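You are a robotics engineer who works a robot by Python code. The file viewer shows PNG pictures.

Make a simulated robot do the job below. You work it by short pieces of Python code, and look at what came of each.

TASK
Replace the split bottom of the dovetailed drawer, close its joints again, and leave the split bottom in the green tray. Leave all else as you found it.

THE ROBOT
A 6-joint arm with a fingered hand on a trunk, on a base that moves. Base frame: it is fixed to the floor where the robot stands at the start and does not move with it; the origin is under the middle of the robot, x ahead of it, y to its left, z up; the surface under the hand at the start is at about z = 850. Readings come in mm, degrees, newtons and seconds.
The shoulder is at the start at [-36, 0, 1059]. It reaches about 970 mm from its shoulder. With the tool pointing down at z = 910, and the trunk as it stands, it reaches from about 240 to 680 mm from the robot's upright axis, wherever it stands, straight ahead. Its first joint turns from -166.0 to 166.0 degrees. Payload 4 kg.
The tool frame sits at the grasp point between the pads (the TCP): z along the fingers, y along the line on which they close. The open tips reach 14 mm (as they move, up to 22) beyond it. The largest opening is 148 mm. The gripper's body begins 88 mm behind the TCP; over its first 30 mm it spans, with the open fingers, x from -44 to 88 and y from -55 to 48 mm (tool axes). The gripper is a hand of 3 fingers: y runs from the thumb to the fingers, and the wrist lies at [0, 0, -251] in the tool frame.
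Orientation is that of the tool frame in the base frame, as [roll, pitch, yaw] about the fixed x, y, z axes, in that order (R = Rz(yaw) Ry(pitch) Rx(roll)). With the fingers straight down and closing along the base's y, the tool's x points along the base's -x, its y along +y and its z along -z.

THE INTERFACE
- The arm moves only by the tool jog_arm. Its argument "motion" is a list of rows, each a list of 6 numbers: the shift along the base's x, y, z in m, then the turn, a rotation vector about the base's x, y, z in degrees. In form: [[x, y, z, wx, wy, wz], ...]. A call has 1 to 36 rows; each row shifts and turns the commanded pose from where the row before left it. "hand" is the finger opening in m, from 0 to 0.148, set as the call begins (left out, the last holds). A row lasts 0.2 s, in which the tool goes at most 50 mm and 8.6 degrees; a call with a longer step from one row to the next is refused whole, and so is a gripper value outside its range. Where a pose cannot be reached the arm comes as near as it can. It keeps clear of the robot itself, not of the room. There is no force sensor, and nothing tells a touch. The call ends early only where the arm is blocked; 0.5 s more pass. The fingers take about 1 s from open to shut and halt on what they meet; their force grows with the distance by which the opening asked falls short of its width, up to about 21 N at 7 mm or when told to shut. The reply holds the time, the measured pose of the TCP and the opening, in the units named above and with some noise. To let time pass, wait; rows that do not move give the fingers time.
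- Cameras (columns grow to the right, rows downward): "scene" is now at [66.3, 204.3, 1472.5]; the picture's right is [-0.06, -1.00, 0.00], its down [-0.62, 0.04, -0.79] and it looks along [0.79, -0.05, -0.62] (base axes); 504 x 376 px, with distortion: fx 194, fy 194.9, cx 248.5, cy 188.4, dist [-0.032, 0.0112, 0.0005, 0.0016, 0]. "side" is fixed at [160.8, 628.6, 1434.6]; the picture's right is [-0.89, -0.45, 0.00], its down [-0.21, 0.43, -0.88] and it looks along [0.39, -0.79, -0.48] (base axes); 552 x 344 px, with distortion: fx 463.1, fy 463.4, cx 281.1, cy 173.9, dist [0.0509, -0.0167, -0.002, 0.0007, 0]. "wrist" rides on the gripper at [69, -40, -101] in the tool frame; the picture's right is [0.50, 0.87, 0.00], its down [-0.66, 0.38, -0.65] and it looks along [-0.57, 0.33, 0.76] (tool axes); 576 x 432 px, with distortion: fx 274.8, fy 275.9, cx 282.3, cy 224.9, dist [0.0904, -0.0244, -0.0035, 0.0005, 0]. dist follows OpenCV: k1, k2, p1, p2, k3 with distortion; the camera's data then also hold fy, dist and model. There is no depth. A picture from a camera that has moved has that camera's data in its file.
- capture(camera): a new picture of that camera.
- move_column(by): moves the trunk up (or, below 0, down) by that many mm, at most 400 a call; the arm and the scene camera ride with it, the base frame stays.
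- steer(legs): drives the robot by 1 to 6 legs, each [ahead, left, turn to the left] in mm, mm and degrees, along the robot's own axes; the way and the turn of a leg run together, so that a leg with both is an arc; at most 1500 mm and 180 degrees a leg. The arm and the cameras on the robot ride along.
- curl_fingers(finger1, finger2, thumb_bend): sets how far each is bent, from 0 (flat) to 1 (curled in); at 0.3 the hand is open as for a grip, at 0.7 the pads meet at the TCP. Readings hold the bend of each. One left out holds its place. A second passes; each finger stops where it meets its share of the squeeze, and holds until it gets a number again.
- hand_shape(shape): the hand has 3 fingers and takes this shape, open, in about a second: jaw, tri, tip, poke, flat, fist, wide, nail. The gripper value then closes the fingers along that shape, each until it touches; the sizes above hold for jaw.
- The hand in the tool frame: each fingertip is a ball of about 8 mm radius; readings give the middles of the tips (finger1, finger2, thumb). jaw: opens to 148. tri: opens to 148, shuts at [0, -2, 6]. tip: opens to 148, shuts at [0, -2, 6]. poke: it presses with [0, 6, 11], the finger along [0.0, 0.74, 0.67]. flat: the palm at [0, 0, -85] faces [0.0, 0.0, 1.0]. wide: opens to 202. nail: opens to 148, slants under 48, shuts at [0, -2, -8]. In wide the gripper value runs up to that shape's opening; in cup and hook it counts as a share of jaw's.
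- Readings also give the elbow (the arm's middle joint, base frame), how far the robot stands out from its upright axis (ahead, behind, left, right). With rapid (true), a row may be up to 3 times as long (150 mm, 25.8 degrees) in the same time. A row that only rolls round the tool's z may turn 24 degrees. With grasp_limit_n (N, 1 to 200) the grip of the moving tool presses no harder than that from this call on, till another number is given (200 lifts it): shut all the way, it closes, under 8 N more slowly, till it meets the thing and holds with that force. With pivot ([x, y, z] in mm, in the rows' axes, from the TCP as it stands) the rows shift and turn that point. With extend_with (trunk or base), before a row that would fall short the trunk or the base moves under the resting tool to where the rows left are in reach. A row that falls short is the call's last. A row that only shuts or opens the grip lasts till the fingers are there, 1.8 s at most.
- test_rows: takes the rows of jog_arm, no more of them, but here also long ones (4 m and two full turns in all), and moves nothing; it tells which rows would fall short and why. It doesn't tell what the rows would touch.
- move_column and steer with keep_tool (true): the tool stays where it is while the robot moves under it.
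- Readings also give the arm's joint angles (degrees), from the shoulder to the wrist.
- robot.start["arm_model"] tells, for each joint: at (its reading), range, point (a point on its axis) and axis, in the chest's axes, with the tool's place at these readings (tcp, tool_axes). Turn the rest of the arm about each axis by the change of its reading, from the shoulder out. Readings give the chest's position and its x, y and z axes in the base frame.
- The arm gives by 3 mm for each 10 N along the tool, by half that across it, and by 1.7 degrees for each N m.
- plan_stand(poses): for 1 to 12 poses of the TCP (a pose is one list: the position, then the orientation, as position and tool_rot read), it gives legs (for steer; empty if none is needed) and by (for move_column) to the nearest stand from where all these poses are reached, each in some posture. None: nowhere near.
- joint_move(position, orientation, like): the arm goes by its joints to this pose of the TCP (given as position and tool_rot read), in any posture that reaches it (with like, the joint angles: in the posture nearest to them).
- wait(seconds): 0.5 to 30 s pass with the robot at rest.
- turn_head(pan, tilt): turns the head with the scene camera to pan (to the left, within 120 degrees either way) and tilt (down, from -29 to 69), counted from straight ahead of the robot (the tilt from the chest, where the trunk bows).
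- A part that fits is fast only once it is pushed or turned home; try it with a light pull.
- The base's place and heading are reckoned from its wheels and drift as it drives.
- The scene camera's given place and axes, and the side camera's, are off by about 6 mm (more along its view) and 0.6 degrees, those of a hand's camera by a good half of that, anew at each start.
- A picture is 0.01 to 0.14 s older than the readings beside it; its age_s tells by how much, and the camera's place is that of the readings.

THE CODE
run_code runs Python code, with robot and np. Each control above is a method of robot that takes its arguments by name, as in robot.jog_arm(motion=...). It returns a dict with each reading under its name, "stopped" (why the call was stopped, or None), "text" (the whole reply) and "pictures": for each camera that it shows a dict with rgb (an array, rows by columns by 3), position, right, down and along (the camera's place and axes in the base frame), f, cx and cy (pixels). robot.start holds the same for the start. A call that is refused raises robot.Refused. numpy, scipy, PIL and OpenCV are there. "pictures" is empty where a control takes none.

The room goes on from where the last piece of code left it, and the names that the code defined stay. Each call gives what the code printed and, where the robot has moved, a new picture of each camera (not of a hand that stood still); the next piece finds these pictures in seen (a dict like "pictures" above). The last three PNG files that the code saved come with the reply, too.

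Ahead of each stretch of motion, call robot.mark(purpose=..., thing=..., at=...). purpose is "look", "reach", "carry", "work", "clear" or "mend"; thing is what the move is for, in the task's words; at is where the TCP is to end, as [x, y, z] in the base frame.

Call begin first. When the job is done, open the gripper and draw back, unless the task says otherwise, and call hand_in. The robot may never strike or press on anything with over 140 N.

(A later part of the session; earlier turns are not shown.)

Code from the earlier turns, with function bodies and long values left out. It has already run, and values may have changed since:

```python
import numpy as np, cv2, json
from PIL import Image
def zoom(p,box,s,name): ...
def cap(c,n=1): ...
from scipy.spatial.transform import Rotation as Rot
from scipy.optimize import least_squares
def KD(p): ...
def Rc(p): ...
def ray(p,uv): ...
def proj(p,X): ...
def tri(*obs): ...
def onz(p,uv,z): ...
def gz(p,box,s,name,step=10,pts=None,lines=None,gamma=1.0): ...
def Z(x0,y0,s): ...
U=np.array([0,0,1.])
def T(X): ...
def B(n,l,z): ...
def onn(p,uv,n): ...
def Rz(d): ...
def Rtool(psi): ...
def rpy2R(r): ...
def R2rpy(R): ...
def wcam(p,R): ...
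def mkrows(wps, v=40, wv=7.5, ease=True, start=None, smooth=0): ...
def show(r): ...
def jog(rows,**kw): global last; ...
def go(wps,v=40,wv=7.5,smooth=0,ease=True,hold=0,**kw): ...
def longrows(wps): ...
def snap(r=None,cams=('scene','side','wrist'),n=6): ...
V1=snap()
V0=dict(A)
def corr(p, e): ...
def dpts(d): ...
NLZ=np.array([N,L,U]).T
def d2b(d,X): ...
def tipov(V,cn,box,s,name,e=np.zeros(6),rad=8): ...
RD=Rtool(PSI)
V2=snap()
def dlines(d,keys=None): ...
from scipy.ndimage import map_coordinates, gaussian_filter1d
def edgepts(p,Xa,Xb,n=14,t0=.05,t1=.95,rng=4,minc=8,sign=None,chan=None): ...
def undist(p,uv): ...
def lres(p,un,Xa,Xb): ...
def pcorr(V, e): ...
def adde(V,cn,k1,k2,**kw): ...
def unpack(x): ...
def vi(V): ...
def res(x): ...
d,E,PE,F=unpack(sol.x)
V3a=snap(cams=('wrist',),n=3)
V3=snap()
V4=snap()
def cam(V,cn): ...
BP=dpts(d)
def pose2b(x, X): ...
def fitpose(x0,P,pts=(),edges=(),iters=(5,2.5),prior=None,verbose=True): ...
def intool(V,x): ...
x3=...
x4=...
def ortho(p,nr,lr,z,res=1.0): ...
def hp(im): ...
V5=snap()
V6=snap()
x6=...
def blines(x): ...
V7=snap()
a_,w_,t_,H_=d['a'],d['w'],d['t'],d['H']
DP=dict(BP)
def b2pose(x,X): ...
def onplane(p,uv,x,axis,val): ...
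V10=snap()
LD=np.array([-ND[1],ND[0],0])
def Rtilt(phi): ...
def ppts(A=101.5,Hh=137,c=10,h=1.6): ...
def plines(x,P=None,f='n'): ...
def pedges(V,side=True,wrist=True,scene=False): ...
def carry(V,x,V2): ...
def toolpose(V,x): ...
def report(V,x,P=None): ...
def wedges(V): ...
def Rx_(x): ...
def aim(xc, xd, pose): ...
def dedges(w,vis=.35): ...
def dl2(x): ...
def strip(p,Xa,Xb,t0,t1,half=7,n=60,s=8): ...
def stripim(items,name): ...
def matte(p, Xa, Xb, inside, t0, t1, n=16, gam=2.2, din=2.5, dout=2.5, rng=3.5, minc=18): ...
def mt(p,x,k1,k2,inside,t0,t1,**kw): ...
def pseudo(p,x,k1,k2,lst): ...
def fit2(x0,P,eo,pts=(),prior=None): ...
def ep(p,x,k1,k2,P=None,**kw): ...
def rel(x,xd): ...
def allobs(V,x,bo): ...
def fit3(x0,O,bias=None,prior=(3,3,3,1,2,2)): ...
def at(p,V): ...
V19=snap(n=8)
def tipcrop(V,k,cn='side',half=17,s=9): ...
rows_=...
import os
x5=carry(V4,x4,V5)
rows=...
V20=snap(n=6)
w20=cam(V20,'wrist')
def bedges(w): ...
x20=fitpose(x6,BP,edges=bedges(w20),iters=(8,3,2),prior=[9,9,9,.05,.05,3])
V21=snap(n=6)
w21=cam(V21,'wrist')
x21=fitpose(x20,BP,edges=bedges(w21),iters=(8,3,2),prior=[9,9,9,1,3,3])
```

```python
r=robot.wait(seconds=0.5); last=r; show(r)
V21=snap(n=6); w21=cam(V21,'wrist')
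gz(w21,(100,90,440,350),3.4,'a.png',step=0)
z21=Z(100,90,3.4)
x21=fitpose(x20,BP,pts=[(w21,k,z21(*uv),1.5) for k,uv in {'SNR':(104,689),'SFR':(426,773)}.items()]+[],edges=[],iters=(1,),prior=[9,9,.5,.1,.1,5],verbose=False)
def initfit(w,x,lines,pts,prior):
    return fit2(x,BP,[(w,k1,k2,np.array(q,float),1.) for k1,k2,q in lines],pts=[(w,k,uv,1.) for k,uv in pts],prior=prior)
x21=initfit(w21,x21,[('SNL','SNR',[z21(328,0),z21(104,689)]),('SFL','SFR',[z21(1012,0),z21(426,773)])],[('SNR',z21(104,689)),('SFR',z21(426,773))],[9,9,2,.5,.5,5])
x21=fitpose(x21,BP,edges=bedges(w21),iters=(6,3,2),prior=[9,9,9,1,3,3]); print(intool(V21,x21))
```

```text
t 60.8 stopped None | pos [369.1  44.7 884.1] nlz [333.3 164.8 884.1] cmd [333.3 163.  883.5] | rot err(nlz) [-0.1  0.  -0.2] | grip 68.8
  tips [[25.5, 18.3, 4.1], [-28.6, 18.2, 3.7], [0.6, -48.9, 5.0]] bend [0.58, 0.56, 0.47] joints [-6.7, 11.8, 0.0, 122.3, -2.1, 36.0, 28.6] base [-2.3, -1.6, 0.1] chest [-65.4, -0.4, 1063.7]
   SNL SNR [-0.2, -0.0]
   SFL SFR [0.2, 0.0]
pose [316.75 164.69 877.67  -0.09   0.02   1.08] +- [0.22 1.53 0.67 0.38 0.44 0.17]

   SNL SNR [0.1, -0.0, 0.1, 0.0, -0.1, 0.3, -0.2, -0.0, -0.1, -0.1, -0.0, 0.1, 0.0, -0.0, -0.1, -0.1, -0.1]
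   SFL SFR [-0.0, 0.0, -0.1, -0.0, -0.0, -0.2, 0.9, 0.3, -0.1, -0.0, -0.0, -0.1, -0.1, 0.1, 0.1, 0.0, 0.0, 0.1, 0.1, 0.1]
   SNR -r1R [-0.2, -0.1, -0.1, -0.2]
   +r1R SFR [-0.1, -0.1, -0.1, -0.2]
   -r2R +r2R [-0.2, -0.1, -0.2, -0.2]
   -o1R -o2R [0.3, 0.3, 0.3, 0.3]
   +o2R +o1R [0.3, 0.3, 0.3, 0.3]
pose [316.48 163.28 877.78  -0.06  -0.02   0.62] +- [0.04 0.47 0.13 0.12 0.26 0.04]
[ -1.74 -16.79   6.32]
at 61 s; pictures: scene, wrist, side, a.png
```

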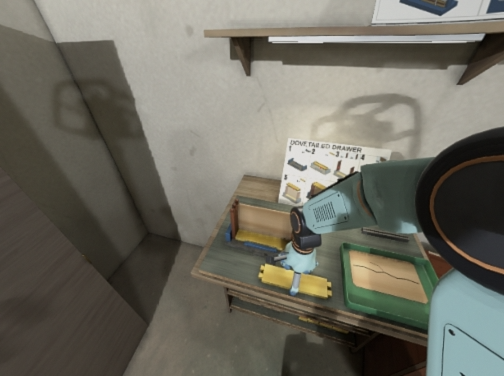

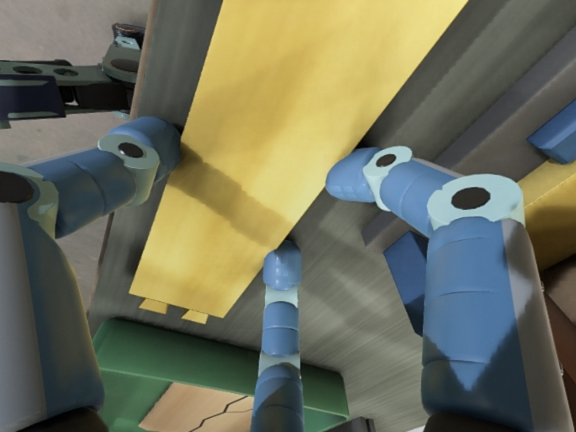

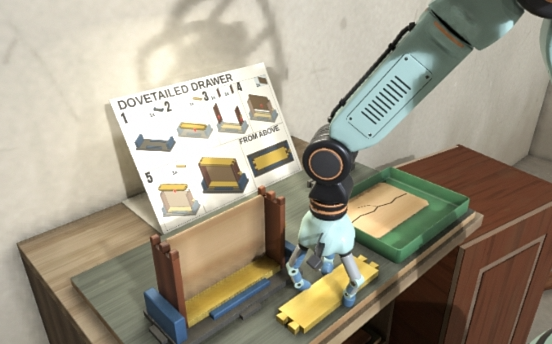

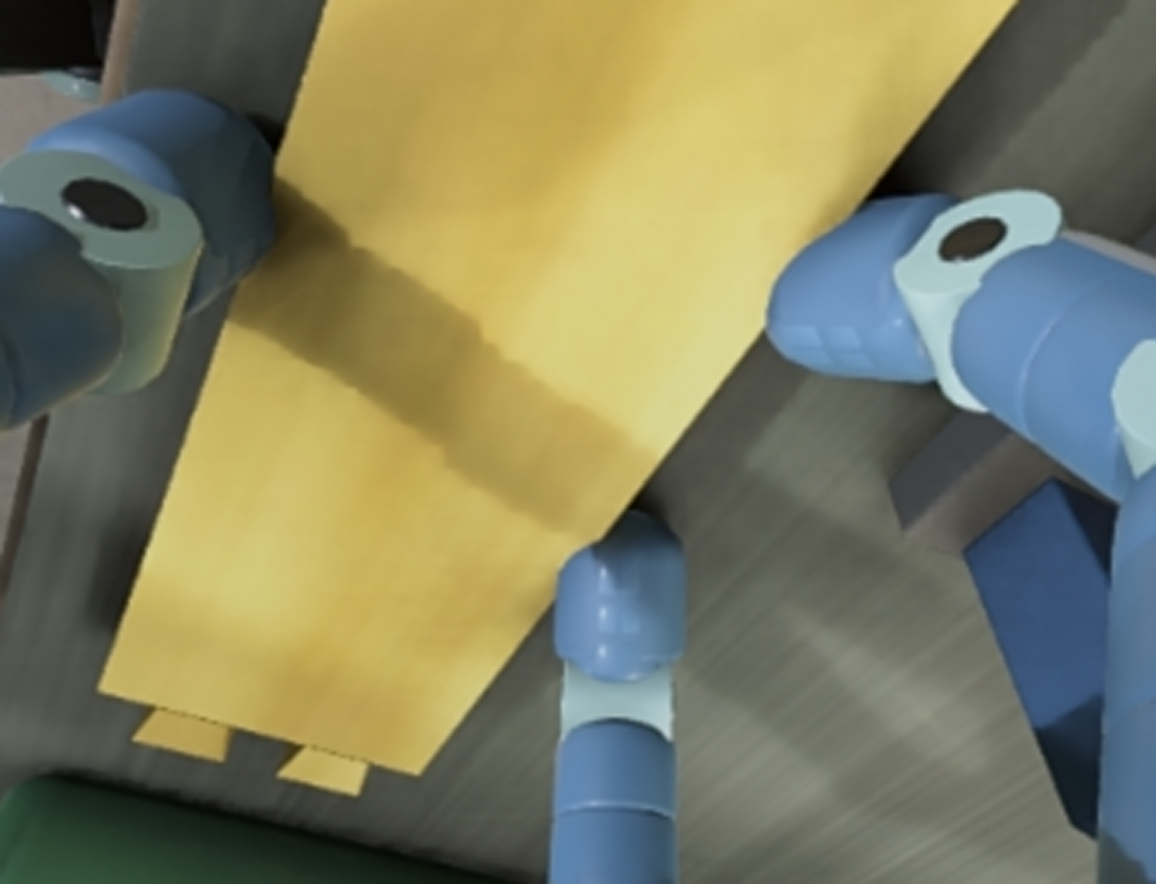

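```python
robot.mark(purpose='carry',thing='top side of the dovetailed drawer (back onto its pins)',at=B(456,291,1056).tolist())
r=jog([[0.]*6,[0.]*6]+[[0,0,z/1000,0,0,0] for z in(1.5,2.5,3,4,4)],hand=0.064)
V22=snap(n=6); w22=cam(V22,'wrist')
x22=fitpose(carry(V21,x21,V22),BP,edges=bedges(w22),iters=(10,6,3,2),prior=[9,9,9,2,5,3]); print(intool(V22,x22))
gz(w22,(100,90,440,350),3.4,'a.png',step=0,lines=blines(x22))
gz(V22['side'],(260,230,390,340),8,'b.png',step=0)
```

```text
t 62.6 stopped None | pos [369.1  44.  899. ] nlz [333.5 164.1 899. ] cmd [333.3 163.  898.5] | rot err(nlz) [-0.1  0.  -0.2] | grip 69.4
  tips [[24.7, 16.3, 4.8], [-30.0, 17.6, 4.4], [0.0, -52.1, 6.0]] bend [0.58, 0.57, 0.46] joints [-6.7, 10.1, 0.0, 121.6, -2.1, 38.4, 28.5] base [-2.3, -1.6, 0.1] chest [-65.3, -0.4, 1063.7]

   SNL SNR [0.1, 0.0, 0.1, -0.0, -0.0, -0.1, 0.0, -0.1, -0.1, -0.0, 0.2, 0.1, 0.0, 0.0, -0.2, -0.1, -0.2]
   SFL SFR [-0.1, -0.1, -0.0, -0.0, -0.0, 0.1, 1.6, 0.1, -0.1, -0.0, 0.0, -0.0, -0.1, 0.3, 0.1, 0.1, 0.0, 0.0, 0.0, 0.0]
   SNR -r1R [-0.2, -0.2, -0.1, -0.1]
   +r1R SFR [-0.2, -0.2, -0.1, -0.1]
   -r2R +r2R [-0.2, -0.1, -0.1, -0.2]
   -o1R -o2R [0.3, 0.3, 0.3, 0.3]
   +o2R +o1R [0.3, 0.2, 0.4, 0.4]
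pose [315.14 162.68 893.23  -0.35   0.34   0.66] +- [0.04 0.48 0.13 0.13 0.27 0.04]
[ -1.7  -18.36   5.78]
at 63 s; pictures: scene, wrist, side, a.png, b.png
```

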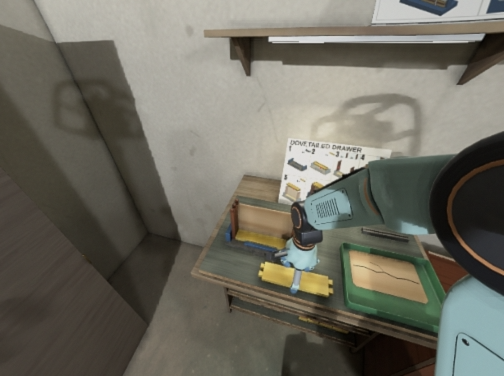

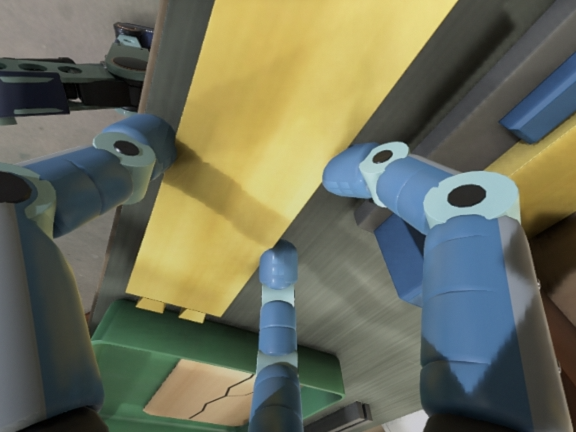

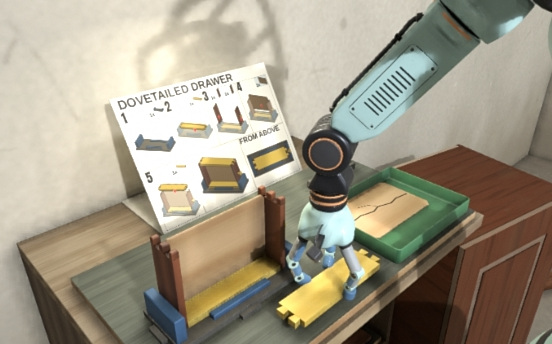

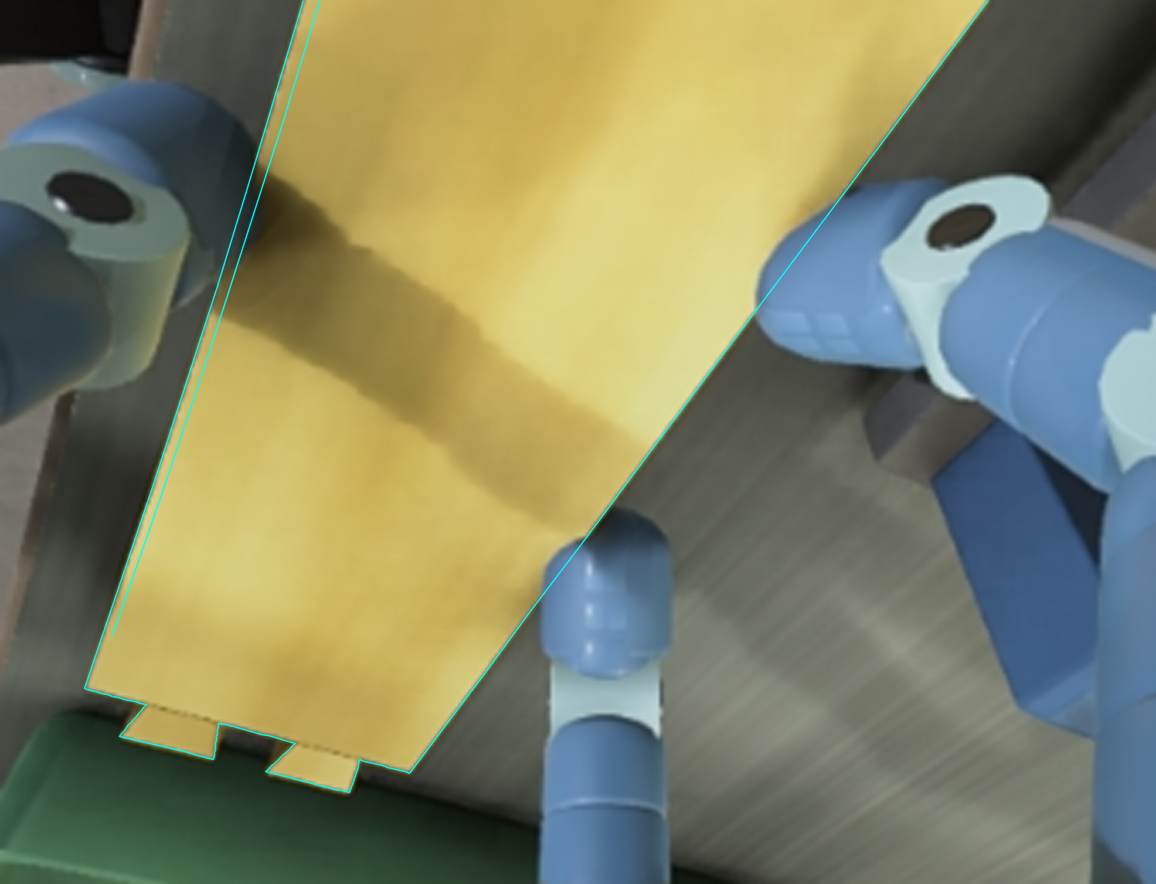

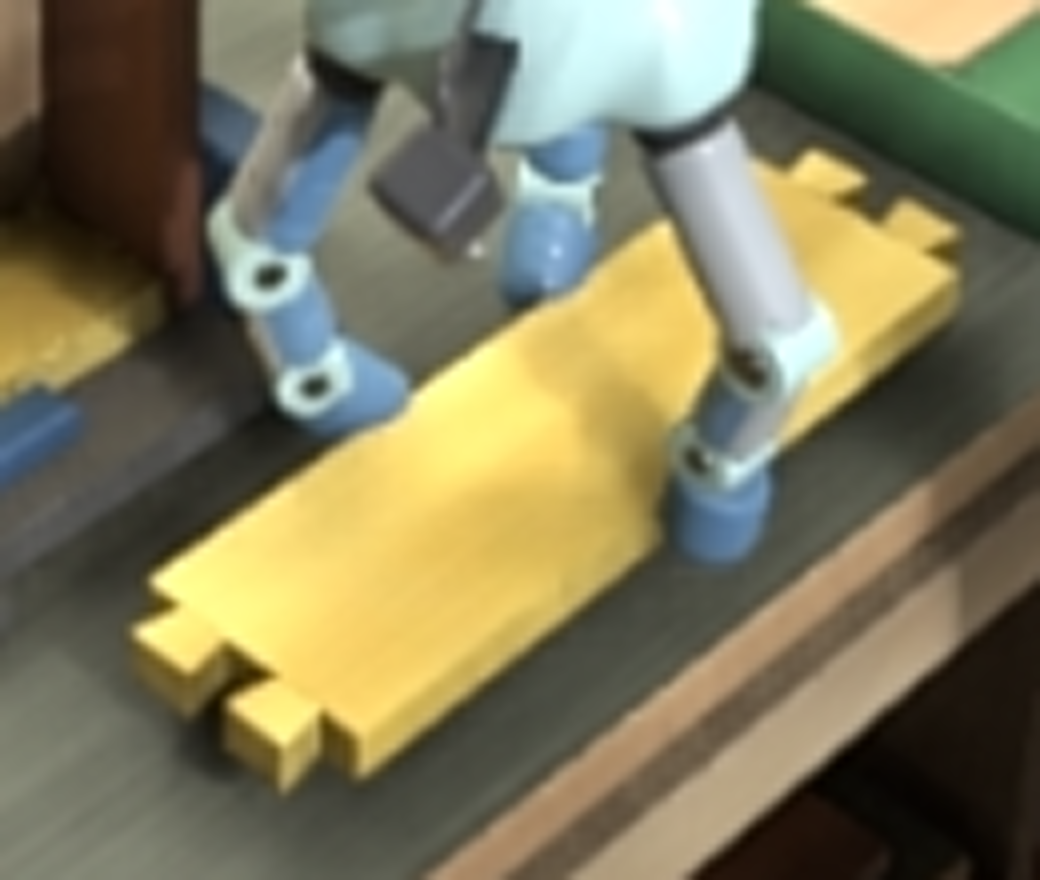

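```python
xc=carry(V22,x22,V3); print(xc.round(2))
xd=np.array([440.0,289.8,1029.0+16,0,0,0.05])
p3,R3=aim(xc,xd,V3['cmd']); print(T(p3),T(Rot.from_matrix(R3@RD.T).as_rotvec(degrees=True)))
rows=mkrows([(B(335,170,1040),RD),(B(380,215,1072),R3),(p3+[0,0,19],R3),(p3+[0,0,6],R3)],v=22,smooth=18)+[[0,0,-z/1000,0,0,0] for z in(3.5,2.5,0)]
r=jog(rows)
V23=snap(n=10); w23=cam(V23,'wrist')
x23=fitpose(carry(V22,x22,V23),BP,edges=bedges(w23),iters=(8,5,3,2),prior=[9,9,9,2,5,3]); print(intool(V23,x23))
im=np.hstack([cv2.resize(V['side']['rgb'][170:270,142:292],None,fx=4.6,fy=4.6,interpolation=cv2.INTER_CUBIC) for V in(V4,V23)]); Image.fromarray(im).save('a.png')
im=np.hstack([V['wrist']['rgb'] for V in(V4,V23)]); Image.fromarray(im).save('b.png')
```

```text
[ 435.06  289.89 1023.79   -0.25    0.54    0.86]
[ 457.6  290.6 1050.2] [ 0.2 -0.5 -0.8]
t 66.7 stopped None | pos [ 529.5  124.6 1051.3] nlz [ 458.   293.4 1051.3] cmd [ 457.6  290.6 1050.2] | rot err(nlz) [-0.3  0.   0.1] | grip 69.4
  tips [[24.7, 16.3, 4.8], [-30.0, 17.6, 4.4], [0.0, -52.1, 6.0]] bend [0.58, 0.56, 0.46] joints [-13.7, 22.6, 0.0, 72.5, -2.8, 74.7, 35.0] base [-2.3, -1.6, 0.1] chest [-65.3, -0.4, 1063.7]

   SNL SNR [0.2, -0.1, 0.1, 0.1, 0.1, -0.1, -0.1, -0.2, -0.1, -0.0, 0.1, 0.0, 0.1, 0.1, -0.0, -0.3, -0.2]
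   SFL SFR [-0.2, -0.1, -0.0, 0.0, 0.0, 0.3, 1.5, -0.0, -0.1, -0.1, 0.0, 0.1, -0.1, 0.2, 0.1, 0.1, 0.1, 0.0, 0.0, 0.0]
   SNR -r1R [-0.1, -0.2, -0.1, -0.1]
   +r1R SFR [-0.2, -0.1, -0.1, -0.1]
   -r2R +r2R [-0.2, -0.2, -0.1, -0.2]
   -o1R -o2R [0.1, 0.3, 0.3, 0.4]
   +o2R +o1R [0.3, 0.3, 0.3, 0.4]
pose [ 439.31  291.76 1044.93   -0.21   -0.39    0.25] +- [0.04 0.48 0.13 0.13 0.25 0.05]
[ -2.1  -18.75   6.2 ]
at 67 s; pictures: scene, wrist, side, a.png, b.png
```

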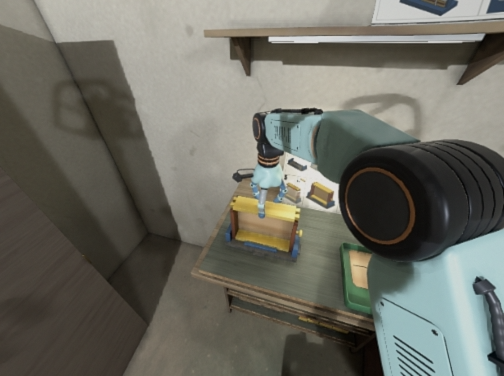

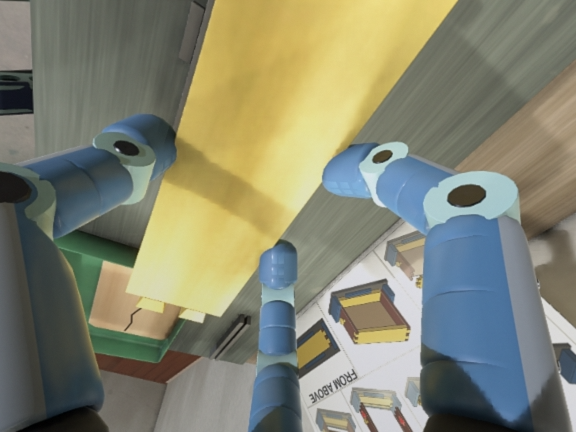

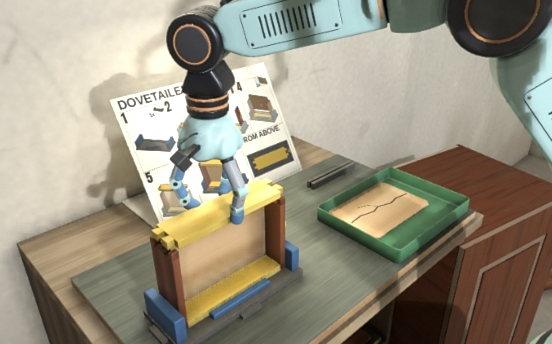

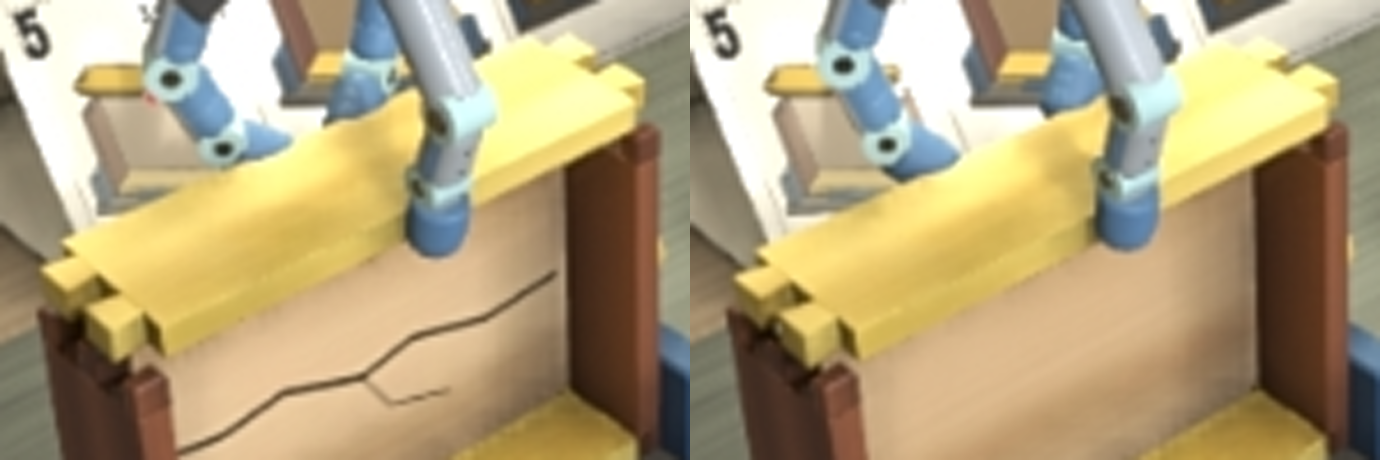

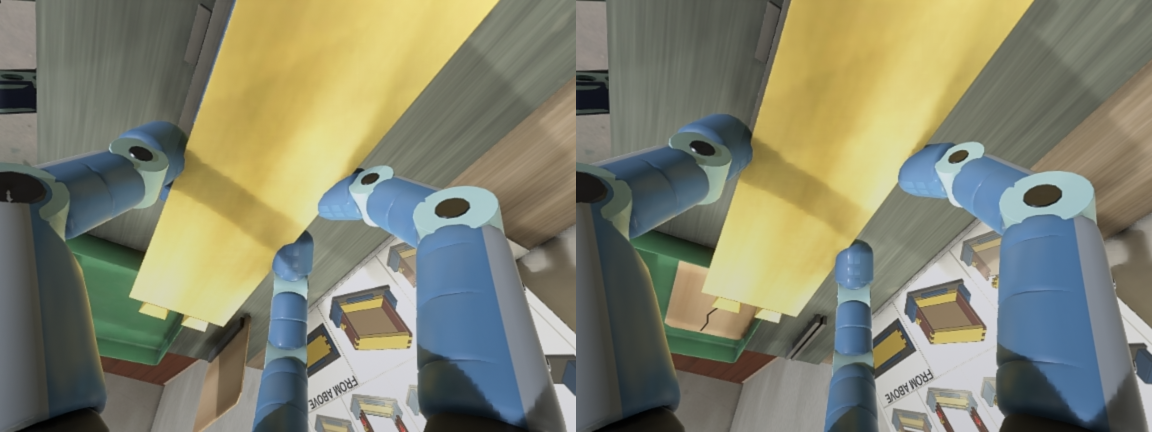

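```python
# (1) fixed cameras, differential to the seated board at the start
def sobs(V,x):
    s=cam(V,'side'); c_=cam(V,'scene'); e=lambda p,k1,k2,**kw:(p,k1,k2,ep(p,x,k1,k2,P=BQ,**kw))
    Y=dict(chan=[.5,.7,-1.],minc=4,rng=2)
    return {'nl':e(s,'SNlL','SNlR',t0=.08,t1=.38,n=10,sign=1,**Y)+(.25,),'nr':e(s,'SNlL','SNlR',t0=.62,t1=.95,n=10,sign=1,**Y)+(.25,)}
BQ=dict(BP)
for s_,k in((1,'L'),(-1,'R')):
    for q in('-o1','-o2','+o2','+o1','-r1','+r1'): BQ[q+'b'+k]=tuple(np.array(BP[q+k])-[0,0,t_])
gz(cam(V23,'side'),(145,215,190,262),16,'a.png',step=0,lines=blines(x23))
gz(cam(V23,'side'),(245,172,292,215),16,'b.png',step=0,lines=blines(x23))
# (2) wrist registration
BLs=tri((cam(V0,'side'),(163.8,232.8)),(cam(V1,'wrist'),(314.5,244.5)))[0]; print('sheet foot',T(BLs))
sheetP=BLs; sn=np.cross(LD,B(835,268,1112.5)-BLs); sn/=np.linalg.norm(sn)
def rays(p,uv):
    un=undist(p,uv); dd=un@Rc(p); return np.array(p['position']),dd
def hpim(rgb):
    g=np.log(rgb.astype(np.float32).mean(2)+20); return cv2.GaussianBlur(g,(0,0),.8)-cv2.GaussianBlur(g,(0,0),3)
def bgmask(V):
    im=V['wrist']['rgb'].astype(int); m=np.ones(im.shape[:2],np.uint8)
    blue=(im[...,2]>im[...,0]+18); yel=(im[...,0]>150)&(im[...,0]-im[...,2]>55)
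    n,lab,st,_=cv2.connectedComponentsWithStats((blue|yel).astype(np.uint8))
    big=np.isin(lab,[i for i in range(1,n) if st[i,4]>1500]); big=cv2.morphologyEx(big.astype(np.uint8),cv2.MORPH_CLOSE,np.ones((25,25),np.uint8))
    big[170:,:110]=1; big[170:,440:]=1
    return cv2.dilate(big,np.ones((13,13),np.uint8))==0
def register(V,Vr,show_=None):
    p0=cam(V,'wrist'); pr=cam(Vr,'wrist'); I=hpim(V['wrist']['rgb']); Ir=hpim(Vr['wrist']['rgb']); m=bgmask(V); mr=bgmask(Vr)
    vv,uu=np.mgrid[6:426:1,6:570:1]; ok=m[vv,uu]&(np.abs(cv2.GaussianBlur(np.abs(I),(0,0),2)[vv,uu])>.003); uv=np.c_[uu[ok],vv[ok]].astype(float)[::2]
    o,dd=rays(p0,uv); X=o+dd*((868-o[2])/dd[:,2])[:,None]; Tn=X@NLZ
    tab=o+dd*((875-o[2])/dd[:,2])[:,None]; Tt=tab@NLZ
    Xs=o+dd*(((sheetP-o)@sn)/(dd@sn))[:,None]; Ts=Xs@NLZ
    is_sheet=(Ts[:,2]>880)&(Ts[:,2]<1100)&(Ts[:,1]<255)&(Ts[:,1]>-140)&(((sheetP-o)@sn)/(dd@sn)>0)
    is_mat=(dd[:,2]<0)&(Tn[:,0]>266)&(Tn[:,0]<668)&(Tn[:,1]>30)&(Tn[:,1]<470)&~is_sheet
    is_tab=is_mat&(Tt[:,0]>368)&(Tt[:,0]<500)&(Tt[:,1]>150)
    X[is_tab]=tab[is_tab]; X[is_sheet]=Xs[is_sheet]; sel=is_sheet|is_mat
    X=X[sel]; q=proj(pr,X); good=(q[:,0]>5)&(q[:,0]<570)&(q[:,1]>5)&(q[:,1]<426); X=X[good]; q=q[good]; g2=mr[q[:,1].astype(int),q[:,0].astype(int)]; X=X[g2]; q=q[g2]
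    ref=map_coordinates(Ir,[q[:,1],q[:,0]],order=1)
    sc0=np.sqrt(map_coordinates(cv2.GaussianBlur(Ir**2,(0,0),6),[q[:,1],q[:,0]],order=1))+.006
    def f(e,II=I):
        qq=proj(corr(pcorr(V,e),E[0]),X); return np.r_[(map_coordinates(II,[qq[:,1],qq[:,0]],order=1,mode='nearest')-ref)/sc0,e/np.array([3,3,3,.5,.5,.5])]
    s=least_squares(f,np.zeros(6),loss='soft_l1',f_scale=.4,diff_step=None,x_scale=[1,1,1,.2,.2,.2],jac=lambda e:np.stack([(f(e+h)-f(e-h))/(2*h.sum()) for h in np.diag([.15,.15,.15,.03,.03,.03])],1))
    print('n',len(X),'rms',f(np.zeros(6)).std().round(2),'->',f(s.x).std().round(2),'shift',T(s.x[:3]),'rot',(s.x[3:]@NLZ).round(2))
    return s.x
def boardin(V,x,e=np.zeros(6),seated=False):
    w=corr(pcorr(V,e),E[0]); return fitpose(x,BP,edges=bedges(w),iters=(5,3,2),prior=[9,9,9,1,1,3],verbose=False)
for nm,Vr in(('3a',V3a),('3',V3),('2',V2)):
    xs_=boardin(Vr,np.array([440,290,1029,0,0,0.])); e=register(V23,Vr); xb=boardin(V23,x23,e)
    print(nm,'seat',xs_.round(2),'now',xb.round(2),'diff',(xb-xs_).round(2))
```

```text
sheet foot [679.9 270.6 860.4]
n 24882 rms 1.0 -> 0.91 shift [ 0.  -1.1  0.5] rot [ 0.02 -0.01 -0.14]
3a seat [ 440.29  290.39 1029.25   -0.08    0.18    0.05] now [ 439.35  290.72 1045.4    -0.19   -0.39    0.11] diff [-0.93  0.33 16.15 -0.12 -0.58  0.06]
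n 28314 rms 0.48 -> 0.36 shift [ 0.3 -1.7  0.6] rot [ 0.04  0.06 -0.09]
3 seat [ 439.4   290.45 1029.31   -0.08   -0.12   -0.05] now [ 439.61  290.06 1045.56   -0.17   -0.33    0.16] diff [ 0.22 -0.38 16.25 -0.09 -0.21  0.21]
n 29102 rms 1.28 -> 1.06 shift [ 1.5 -0.5  0.2] rot [-0.19 -0.13 -0.06]
2 seat [ 442.02  290.97 1028.93   -0.26    0.14    0.12] now [ 440.08  289.99 1046.61    0.95   -0.85    0.8 ] diff [-1.94 -0.98 17.68  1.22 -0.98  0.68]
at 67 s; pictures: a.png, b.png
```

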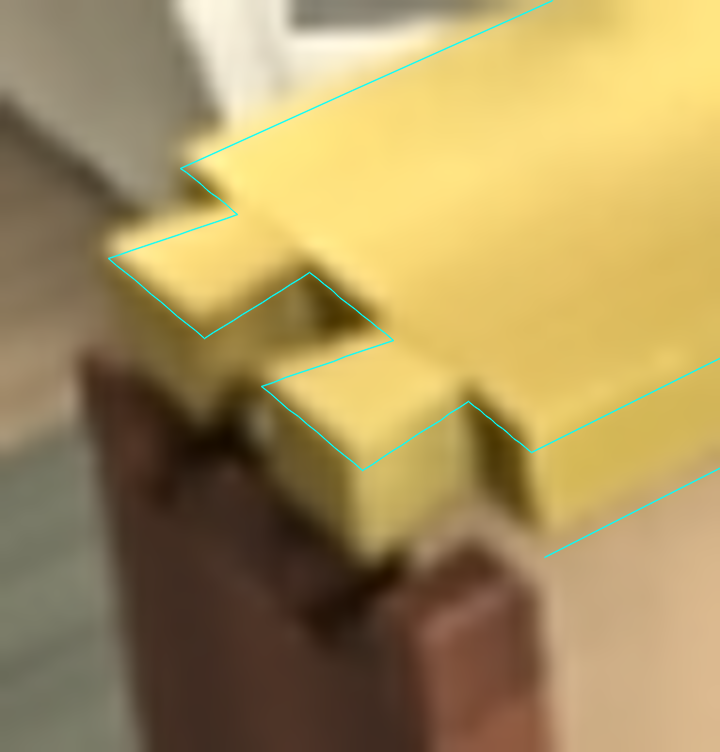

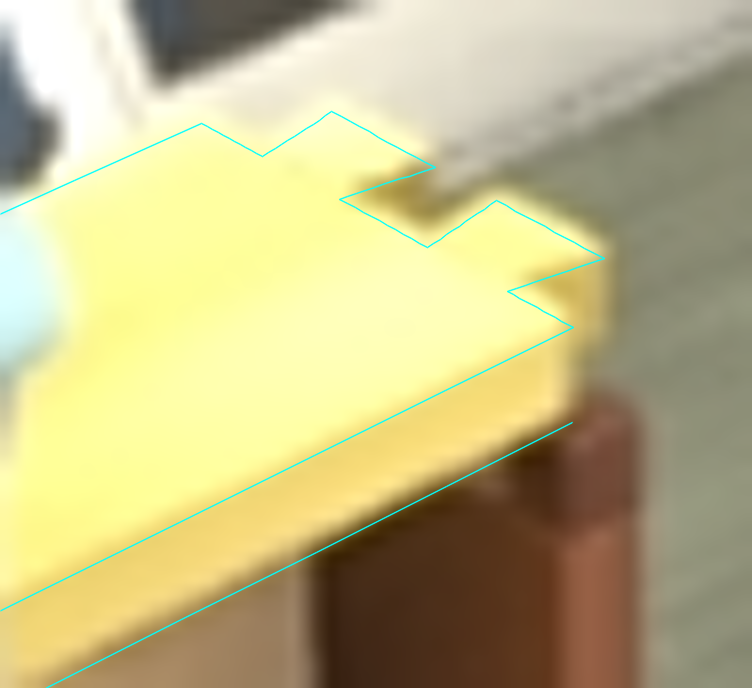

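```python
Y=dict(chan=[.5,.7,-1.],minc=3,rng=2.5)
xs0=np.array([441.4,290.9,1028.6,0,0,0])
def off(p,x,k1,k2,P,**kw):
    q=ep(p,x,k1,k2,P=P,**kw); 
    if not len(q): return np.nan
    return round(float(np.median(lres(p,undist(p,q),pose2b(x,P[k1])[0],pose2b(x,P[k2])[0]))),2)
print('frame edges in the side camera (px)')
for nm,V in(('0',V0),('3',V3),('4',V4),('6',V6),('10',V10),('19',V19),('20',V20),('23',V23)):
    s=dict(cam(V0,'side')); s['rgb']=V['side']['rgb']
    print(nm,[off(s,xs0,a1,a2,DP,t0=.05,t1=.4,n=12,rng=2) for a1,a2 in(('OFlL','OFbL'),('SNlL','LNbL'),('ONlR','ONbR'),('SNlR','LNbR'))],off(s,xs0,'LNbL','LNbR',DP,t0=.02,t1=.18,n=10,rng=2))
def bobs(V,x):
    s=dict(cam(V0,'side')); s['rgb']=V['side']['rgb']; c_=cam(V,'scene')
    O={}
    def add(k,p,k1,k2,sg,**kw):
        best=None
        q=ep(p,x,k1,k2,P=BQ,**kw)
        O[k]=(p,k1,k2,q,sg)
    add('top nL',s,'SNL','SNR',.3,t0=.03,t1=.35,n=10,rng=2,minc=4)
    add('top nR',s,'SNL','SNR',.3,t0=.65,t1=.97,n=10,rng=2,minc=4)
    add('low nL',s,'SNlL','SNlR',.3,t0=.05,t1=.35,n=10,sign=1,**Y)
    add('low nR',s,'SNlL','SNlR',.3,t0=.62,t1=.8,n=8,sign=1,**Y)
    add('tailL1',s,'-o1L','-o2L',.3,t0=.25,t1=.75,n=4,rng=2)
    add('tailL2',s,'+o2L','+o1L',.3,t0=.25,t1=.75,n=4,rng=2)
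    add('tailR1',s,'-o1R','-o2R',.3,t0=.25,t1=.75,n=4,rng=2)
    add('shL',s,'SNL','SNlL',.3,t0=.3,t1=.7,n=4,rng=2)
    add('shR',s,'SNR','SNlR',.3,t0=.3,t1=.7,n=4,rng=2)
    return O
def meds(O,x): return {k:round(float(np.median(lres(p,undist(p,q),pose2b(x,BQ[k1])[0],pose2b(x,BQ[k2])[0]))),2) if len(q) else np.nan for k,(p,k1,k2,q,s) in O.items()}
m0=meds(bobs(V0,xs0),xs0); print('seat',m0)
xh=xs0+[0,0,16.2,0,0,0]; O23=bobs(V23,xh); m1=meds(O23,xh); print('now ',m1)
for i,nm in enumerate(['n+1','l+1','z+1']):
    y=xh.copy(); y[i]+=1; m2=meds(O23,y); print(nm,{k:round(m1[k]-m2[k],2) for k in m1})
print('diff',{k:round(m1[k]-m0[k],2) for k in m1})
```

```text
frame edges in the side camera (px)
0 [0.11, 0.53, 0.29, 0.08] 0.3
3 [-0.02, 0.53, 0.04, -0.13] 0.31
4 [0.1, 0.51, 0.27, 0.04] 0.32
6 [0.1, 0.51, 0.26, 0.04] 0.33
10 [0.27, 0.54, 0.48, 0.39] 0.21
19 [0.25, 0.41, 0.42, 0.33] 0.04
20 [0.39, 0.49, 0.4, 0.26] 0.05
23 [0.39, 0.51, 0.42, 0.22] 0.05
seat {'top nL': 0.03, 'top nR': 0.02, 'low nL': nan, 'low nR': nan, 'tailL1': -0.22, 'tailL2': -0.19, 'tailR1': 0.55, 'shL': 0.13, 'shR': 0.16}
now  {'top nL': -0.46, 'top nR': 0.06, 'low nL': nan, 'low nR': -2.06, 'tailL1': -0.18, 'tailL2': -0.12, 'tailR1': 0.78, 'shL': -0.12, 'shR': -0.11}
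n+1 {'top nL': -0.44, 'top nR': -0.4, 'low nL': nan, 'low nR': -0.42, 'tailL1': -0.01, 'tailL2': -0.01, 'tailR1': 0.0, 'shL': 0.35, 'shR': 0.42}
l+1 {'top nL': 0.01, 'top nR': 0.0, 'low nL': nan, 'low nR': 0.0, 'tailL1': -0.64, 'tailL2': -0.62, 'tailR1': -0.38, 'shL': 0.65, 'shR': 0.44}
z+1 {'top nL': -0.53, 'top nR': -0.49, 'low nL': nan, 'low nR': -0.49, 'tailL1': 0.39, 'tailL2': 0.38, 'tailR1': 0.46, 'shL': 0.0, 'shR': 0.0}
diff {'top nL': -0.49, 'top nR': 0.04, 'low nL': nan, 'low nR': nan, 'tailL1': 0.04, 'tailL2': 0.07, 'tailR1': 0.23, 'shL': -0.25, 'shR': -0.27}
at 67 s; pictures: none, as the robot has not moved
```

```python
robot.mark(purpose='work',thing='top side of the dovetailed drawer (close the joints)',at=B(458,291,1034).tolist())
rows=[list(np.r_[B(.6,.2,-1.5)/1000,0,0,-.1])]+[[0,0,-z/1000,0,0,0] for z in(1.5,1.5,1.5,1.5,1.5,1.5)]
r=jog(rows)
V24=snap(n=8); w24=cam(V24,'wrist')
x24=fitpose(carry(V23,x23,V24),BP,edges=bedges(w24),iters=(8,5,3,2),prior=[9,9,9,2,5,3]); print(intool(V24,x24))
gz(V24['side'],(142,172,292,270),8,'a.png',step=0)
gz(w24,(115,270,245,340),9,'b.png',step=0)
```

```text
t 68.4 stopped None | pos [ 530.2  124.  1039.9] nlz [ 458.9  293.1 1039.9] cmd [ 458.2  290.8 1039.7] | rot err(nlz) [-0.3  0.   0.2] | grip 69.4
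  tips [[24.7, 16.3, 4.8], [-30.0, 17.6, 4.4], [0.0, -52.1, 6.0]] bend [0.58, 0.56, 0.46] joints [-13.6, 23.2, 0.0, 73.4, -2.8, 73.2, 35.0] base [-2.3, -1.6, 0.1] chest [-65.3, -0.4, 1063.7]

   SNL SNR [0.3, -0.0, 0.1, 0.0, 0.0, -0.1, -0.3, -0.1, -0.1, -0.1, -0.0, -0.0, 0.0, 0.1, 0.1, 0.1, -0.4]
   SFL SFR [-0.2, -0.1, -0.0, 0.0, 0.1, 0.2, 1.5, 0.0, -0.1, -0.1, -0.0, 0.0, -0.1, 0.2, 0.1, 0.1, 0.0, -0.0, -0.0, 0.1]
   SNR -r1R [-0.1, -0.1, -0.0, -0.2]
   +r1R SFR [-0.2, -0.1, -0.1, -0.1]
   -r2R +r2R [-0.2, -0.2, -0.1, -0.2]
   -o1R -o2R [0.3, 0.2, 0.5, 0.2]
   +o2R +o1R [0.4, 0.3, 0.4, 0.4]
pose [ 441.74  291.77 1034.31   -0.24   -0.29    0.18] +- [0.04 0.49 0.13 0.13 0.26 0.05]
[ -1.72 -17.18   5.44]
at 68 s; pictures: scene, wrist, side, a.png, b.png
```

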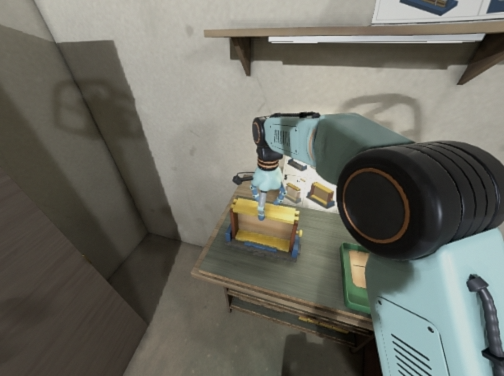

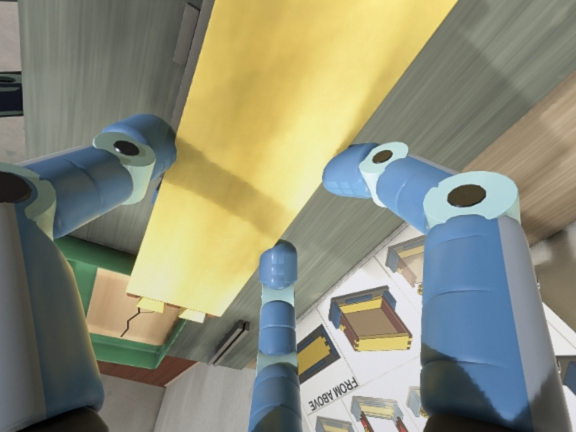

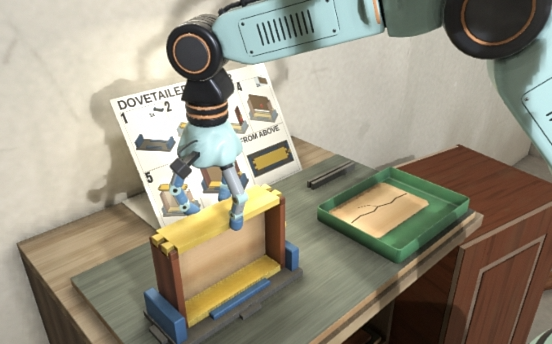

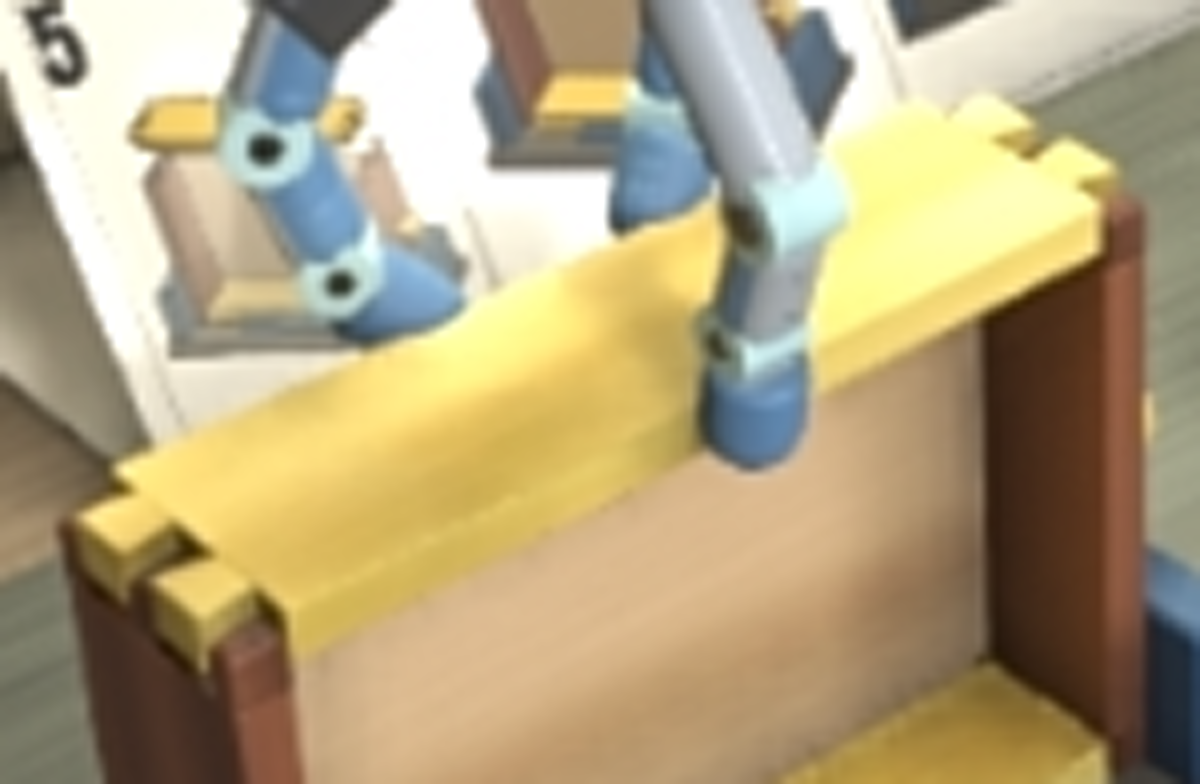

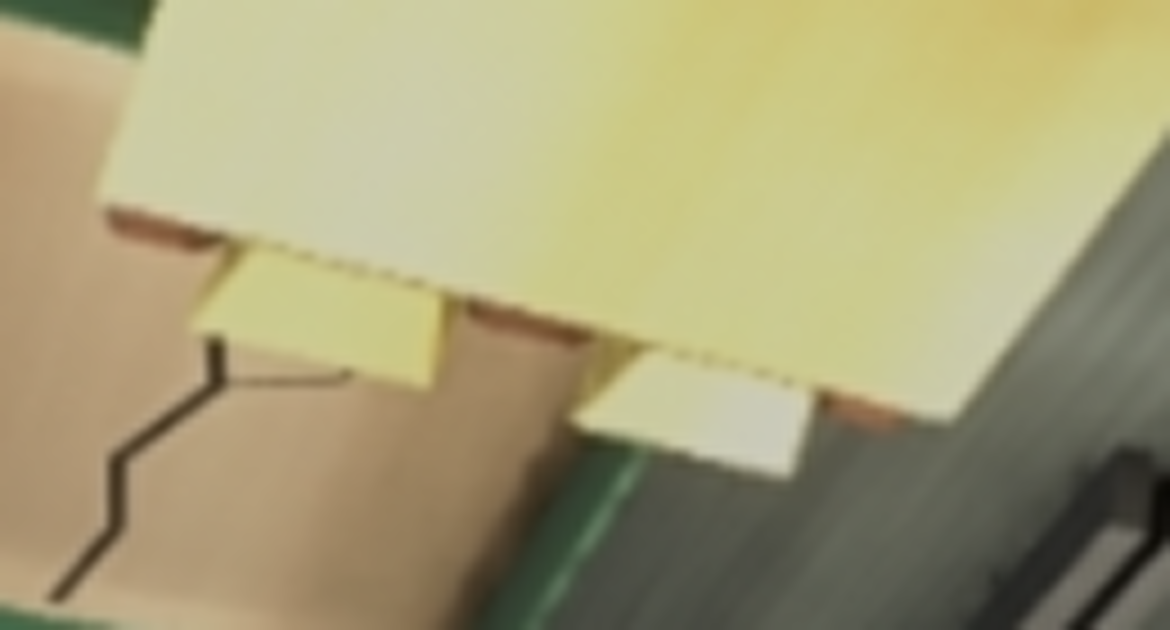

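```python
r=jog([[0,0,-z/1000,0,0,0] for z in(1.5,1.5,1.5,1.5,1.5,1.0,0)])
V25=snap(n=8); w25=cam(V25,'wrist')
x25=fitpose(carry(V24,x24,V25),BP,edges=bedges(w25),iters=(10,6,3,2),prior=[9,9,9,2,5,3]); print(intool(V25,x25))
print('vs seat (px)',{k:round(v-m0[k],2) for k,v in meds(bobs(V25,xs0),xs0).items()})
im=np.vstack([cv2.resize(V['side']['rgb'][178:265,142:292],None,fx=7,fy=7,interpolation=cv2.INTER_CUBIC) for V in(V3,V25)]); Image.fromarray(im).save('a.png')
im=np.vstack([cv2.resize(V['wrist']['rgb'][275:340,115:245],None,fx=8,fy=8,interpolation=cv2.INTER_CUBIC) for V in(V3,V25)]); Image.fromarray(im).save('b.png')
```

```text
t 69.9 stopped None | pos [ 529.9  123.4 1032.7] nlz [ 458.8  292.4 1032.7] cmd [ 458.2  290.8 1031.2] | rot err(nlz) [-0.2  0.   0.2] | grip 69.3
  tips [[24.7, 16.3, 4.8], [-30.0, 17.6, 4.4], [0.0, -52.1, 6.0]] bend [0.58, 0.56, 0.46] joints [-13.5, 23.3, 0.0, 74.3, -2.7, 72.2, 34.9] base [-2.3, -1.6, 0.1] chest [-65.5, -0.5, 1063.7]

   SNL SNR [0.2, 0.1, 0.1, 0.0, -0.0, -0.1, -0.2, -0.0, -0.1, -0.2, 0.0, -0.0, -0.1, 0.2, -0.0, 0.1, -0.5]
   SFL SFR [-0.2, -0.1, -0.0, -0.1, 0.1, 0.3, 1.5, 0.0, -0.1, -0.0, 0.0, -0.0, -0.1, 1.5, 0.2, 0.0, 0.0, 0.0, 0.0, 0.0, 0.1]
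   SNR -r1R [-0.1, -0.1, -0.1, -0.2]
   +r1R SFR [-0.1, -0.1, -0.1, -0.2]
   -r2R +r2R [-0.2, -0.1, -0.2, -0.2]
   -o1R -o2R [0.3, 0.2, 0.3, 0.2]
   +o2R +o1R [0.4, 0.4, 0.5, 0.4]
pose [ 440.3   291.18 1028.7    -0.15   -0.01    0.22] +- [0.04 0.48 0.13 0.13 0.26 0.05]
[ -1.69 -18.53   3.84]
vs seat (px) {'top nL': -0.69, 'top nR': -0.04, 'low nL': nan, 'low nR': nan, 'tailL1': -0.08, 'tailL2': -0.05, 'tailR1': -0.02, 'shL': -0.04, 'shR': 0.09}
at 70 s; pictures: scene, wrist, side, a.png, b.png
```

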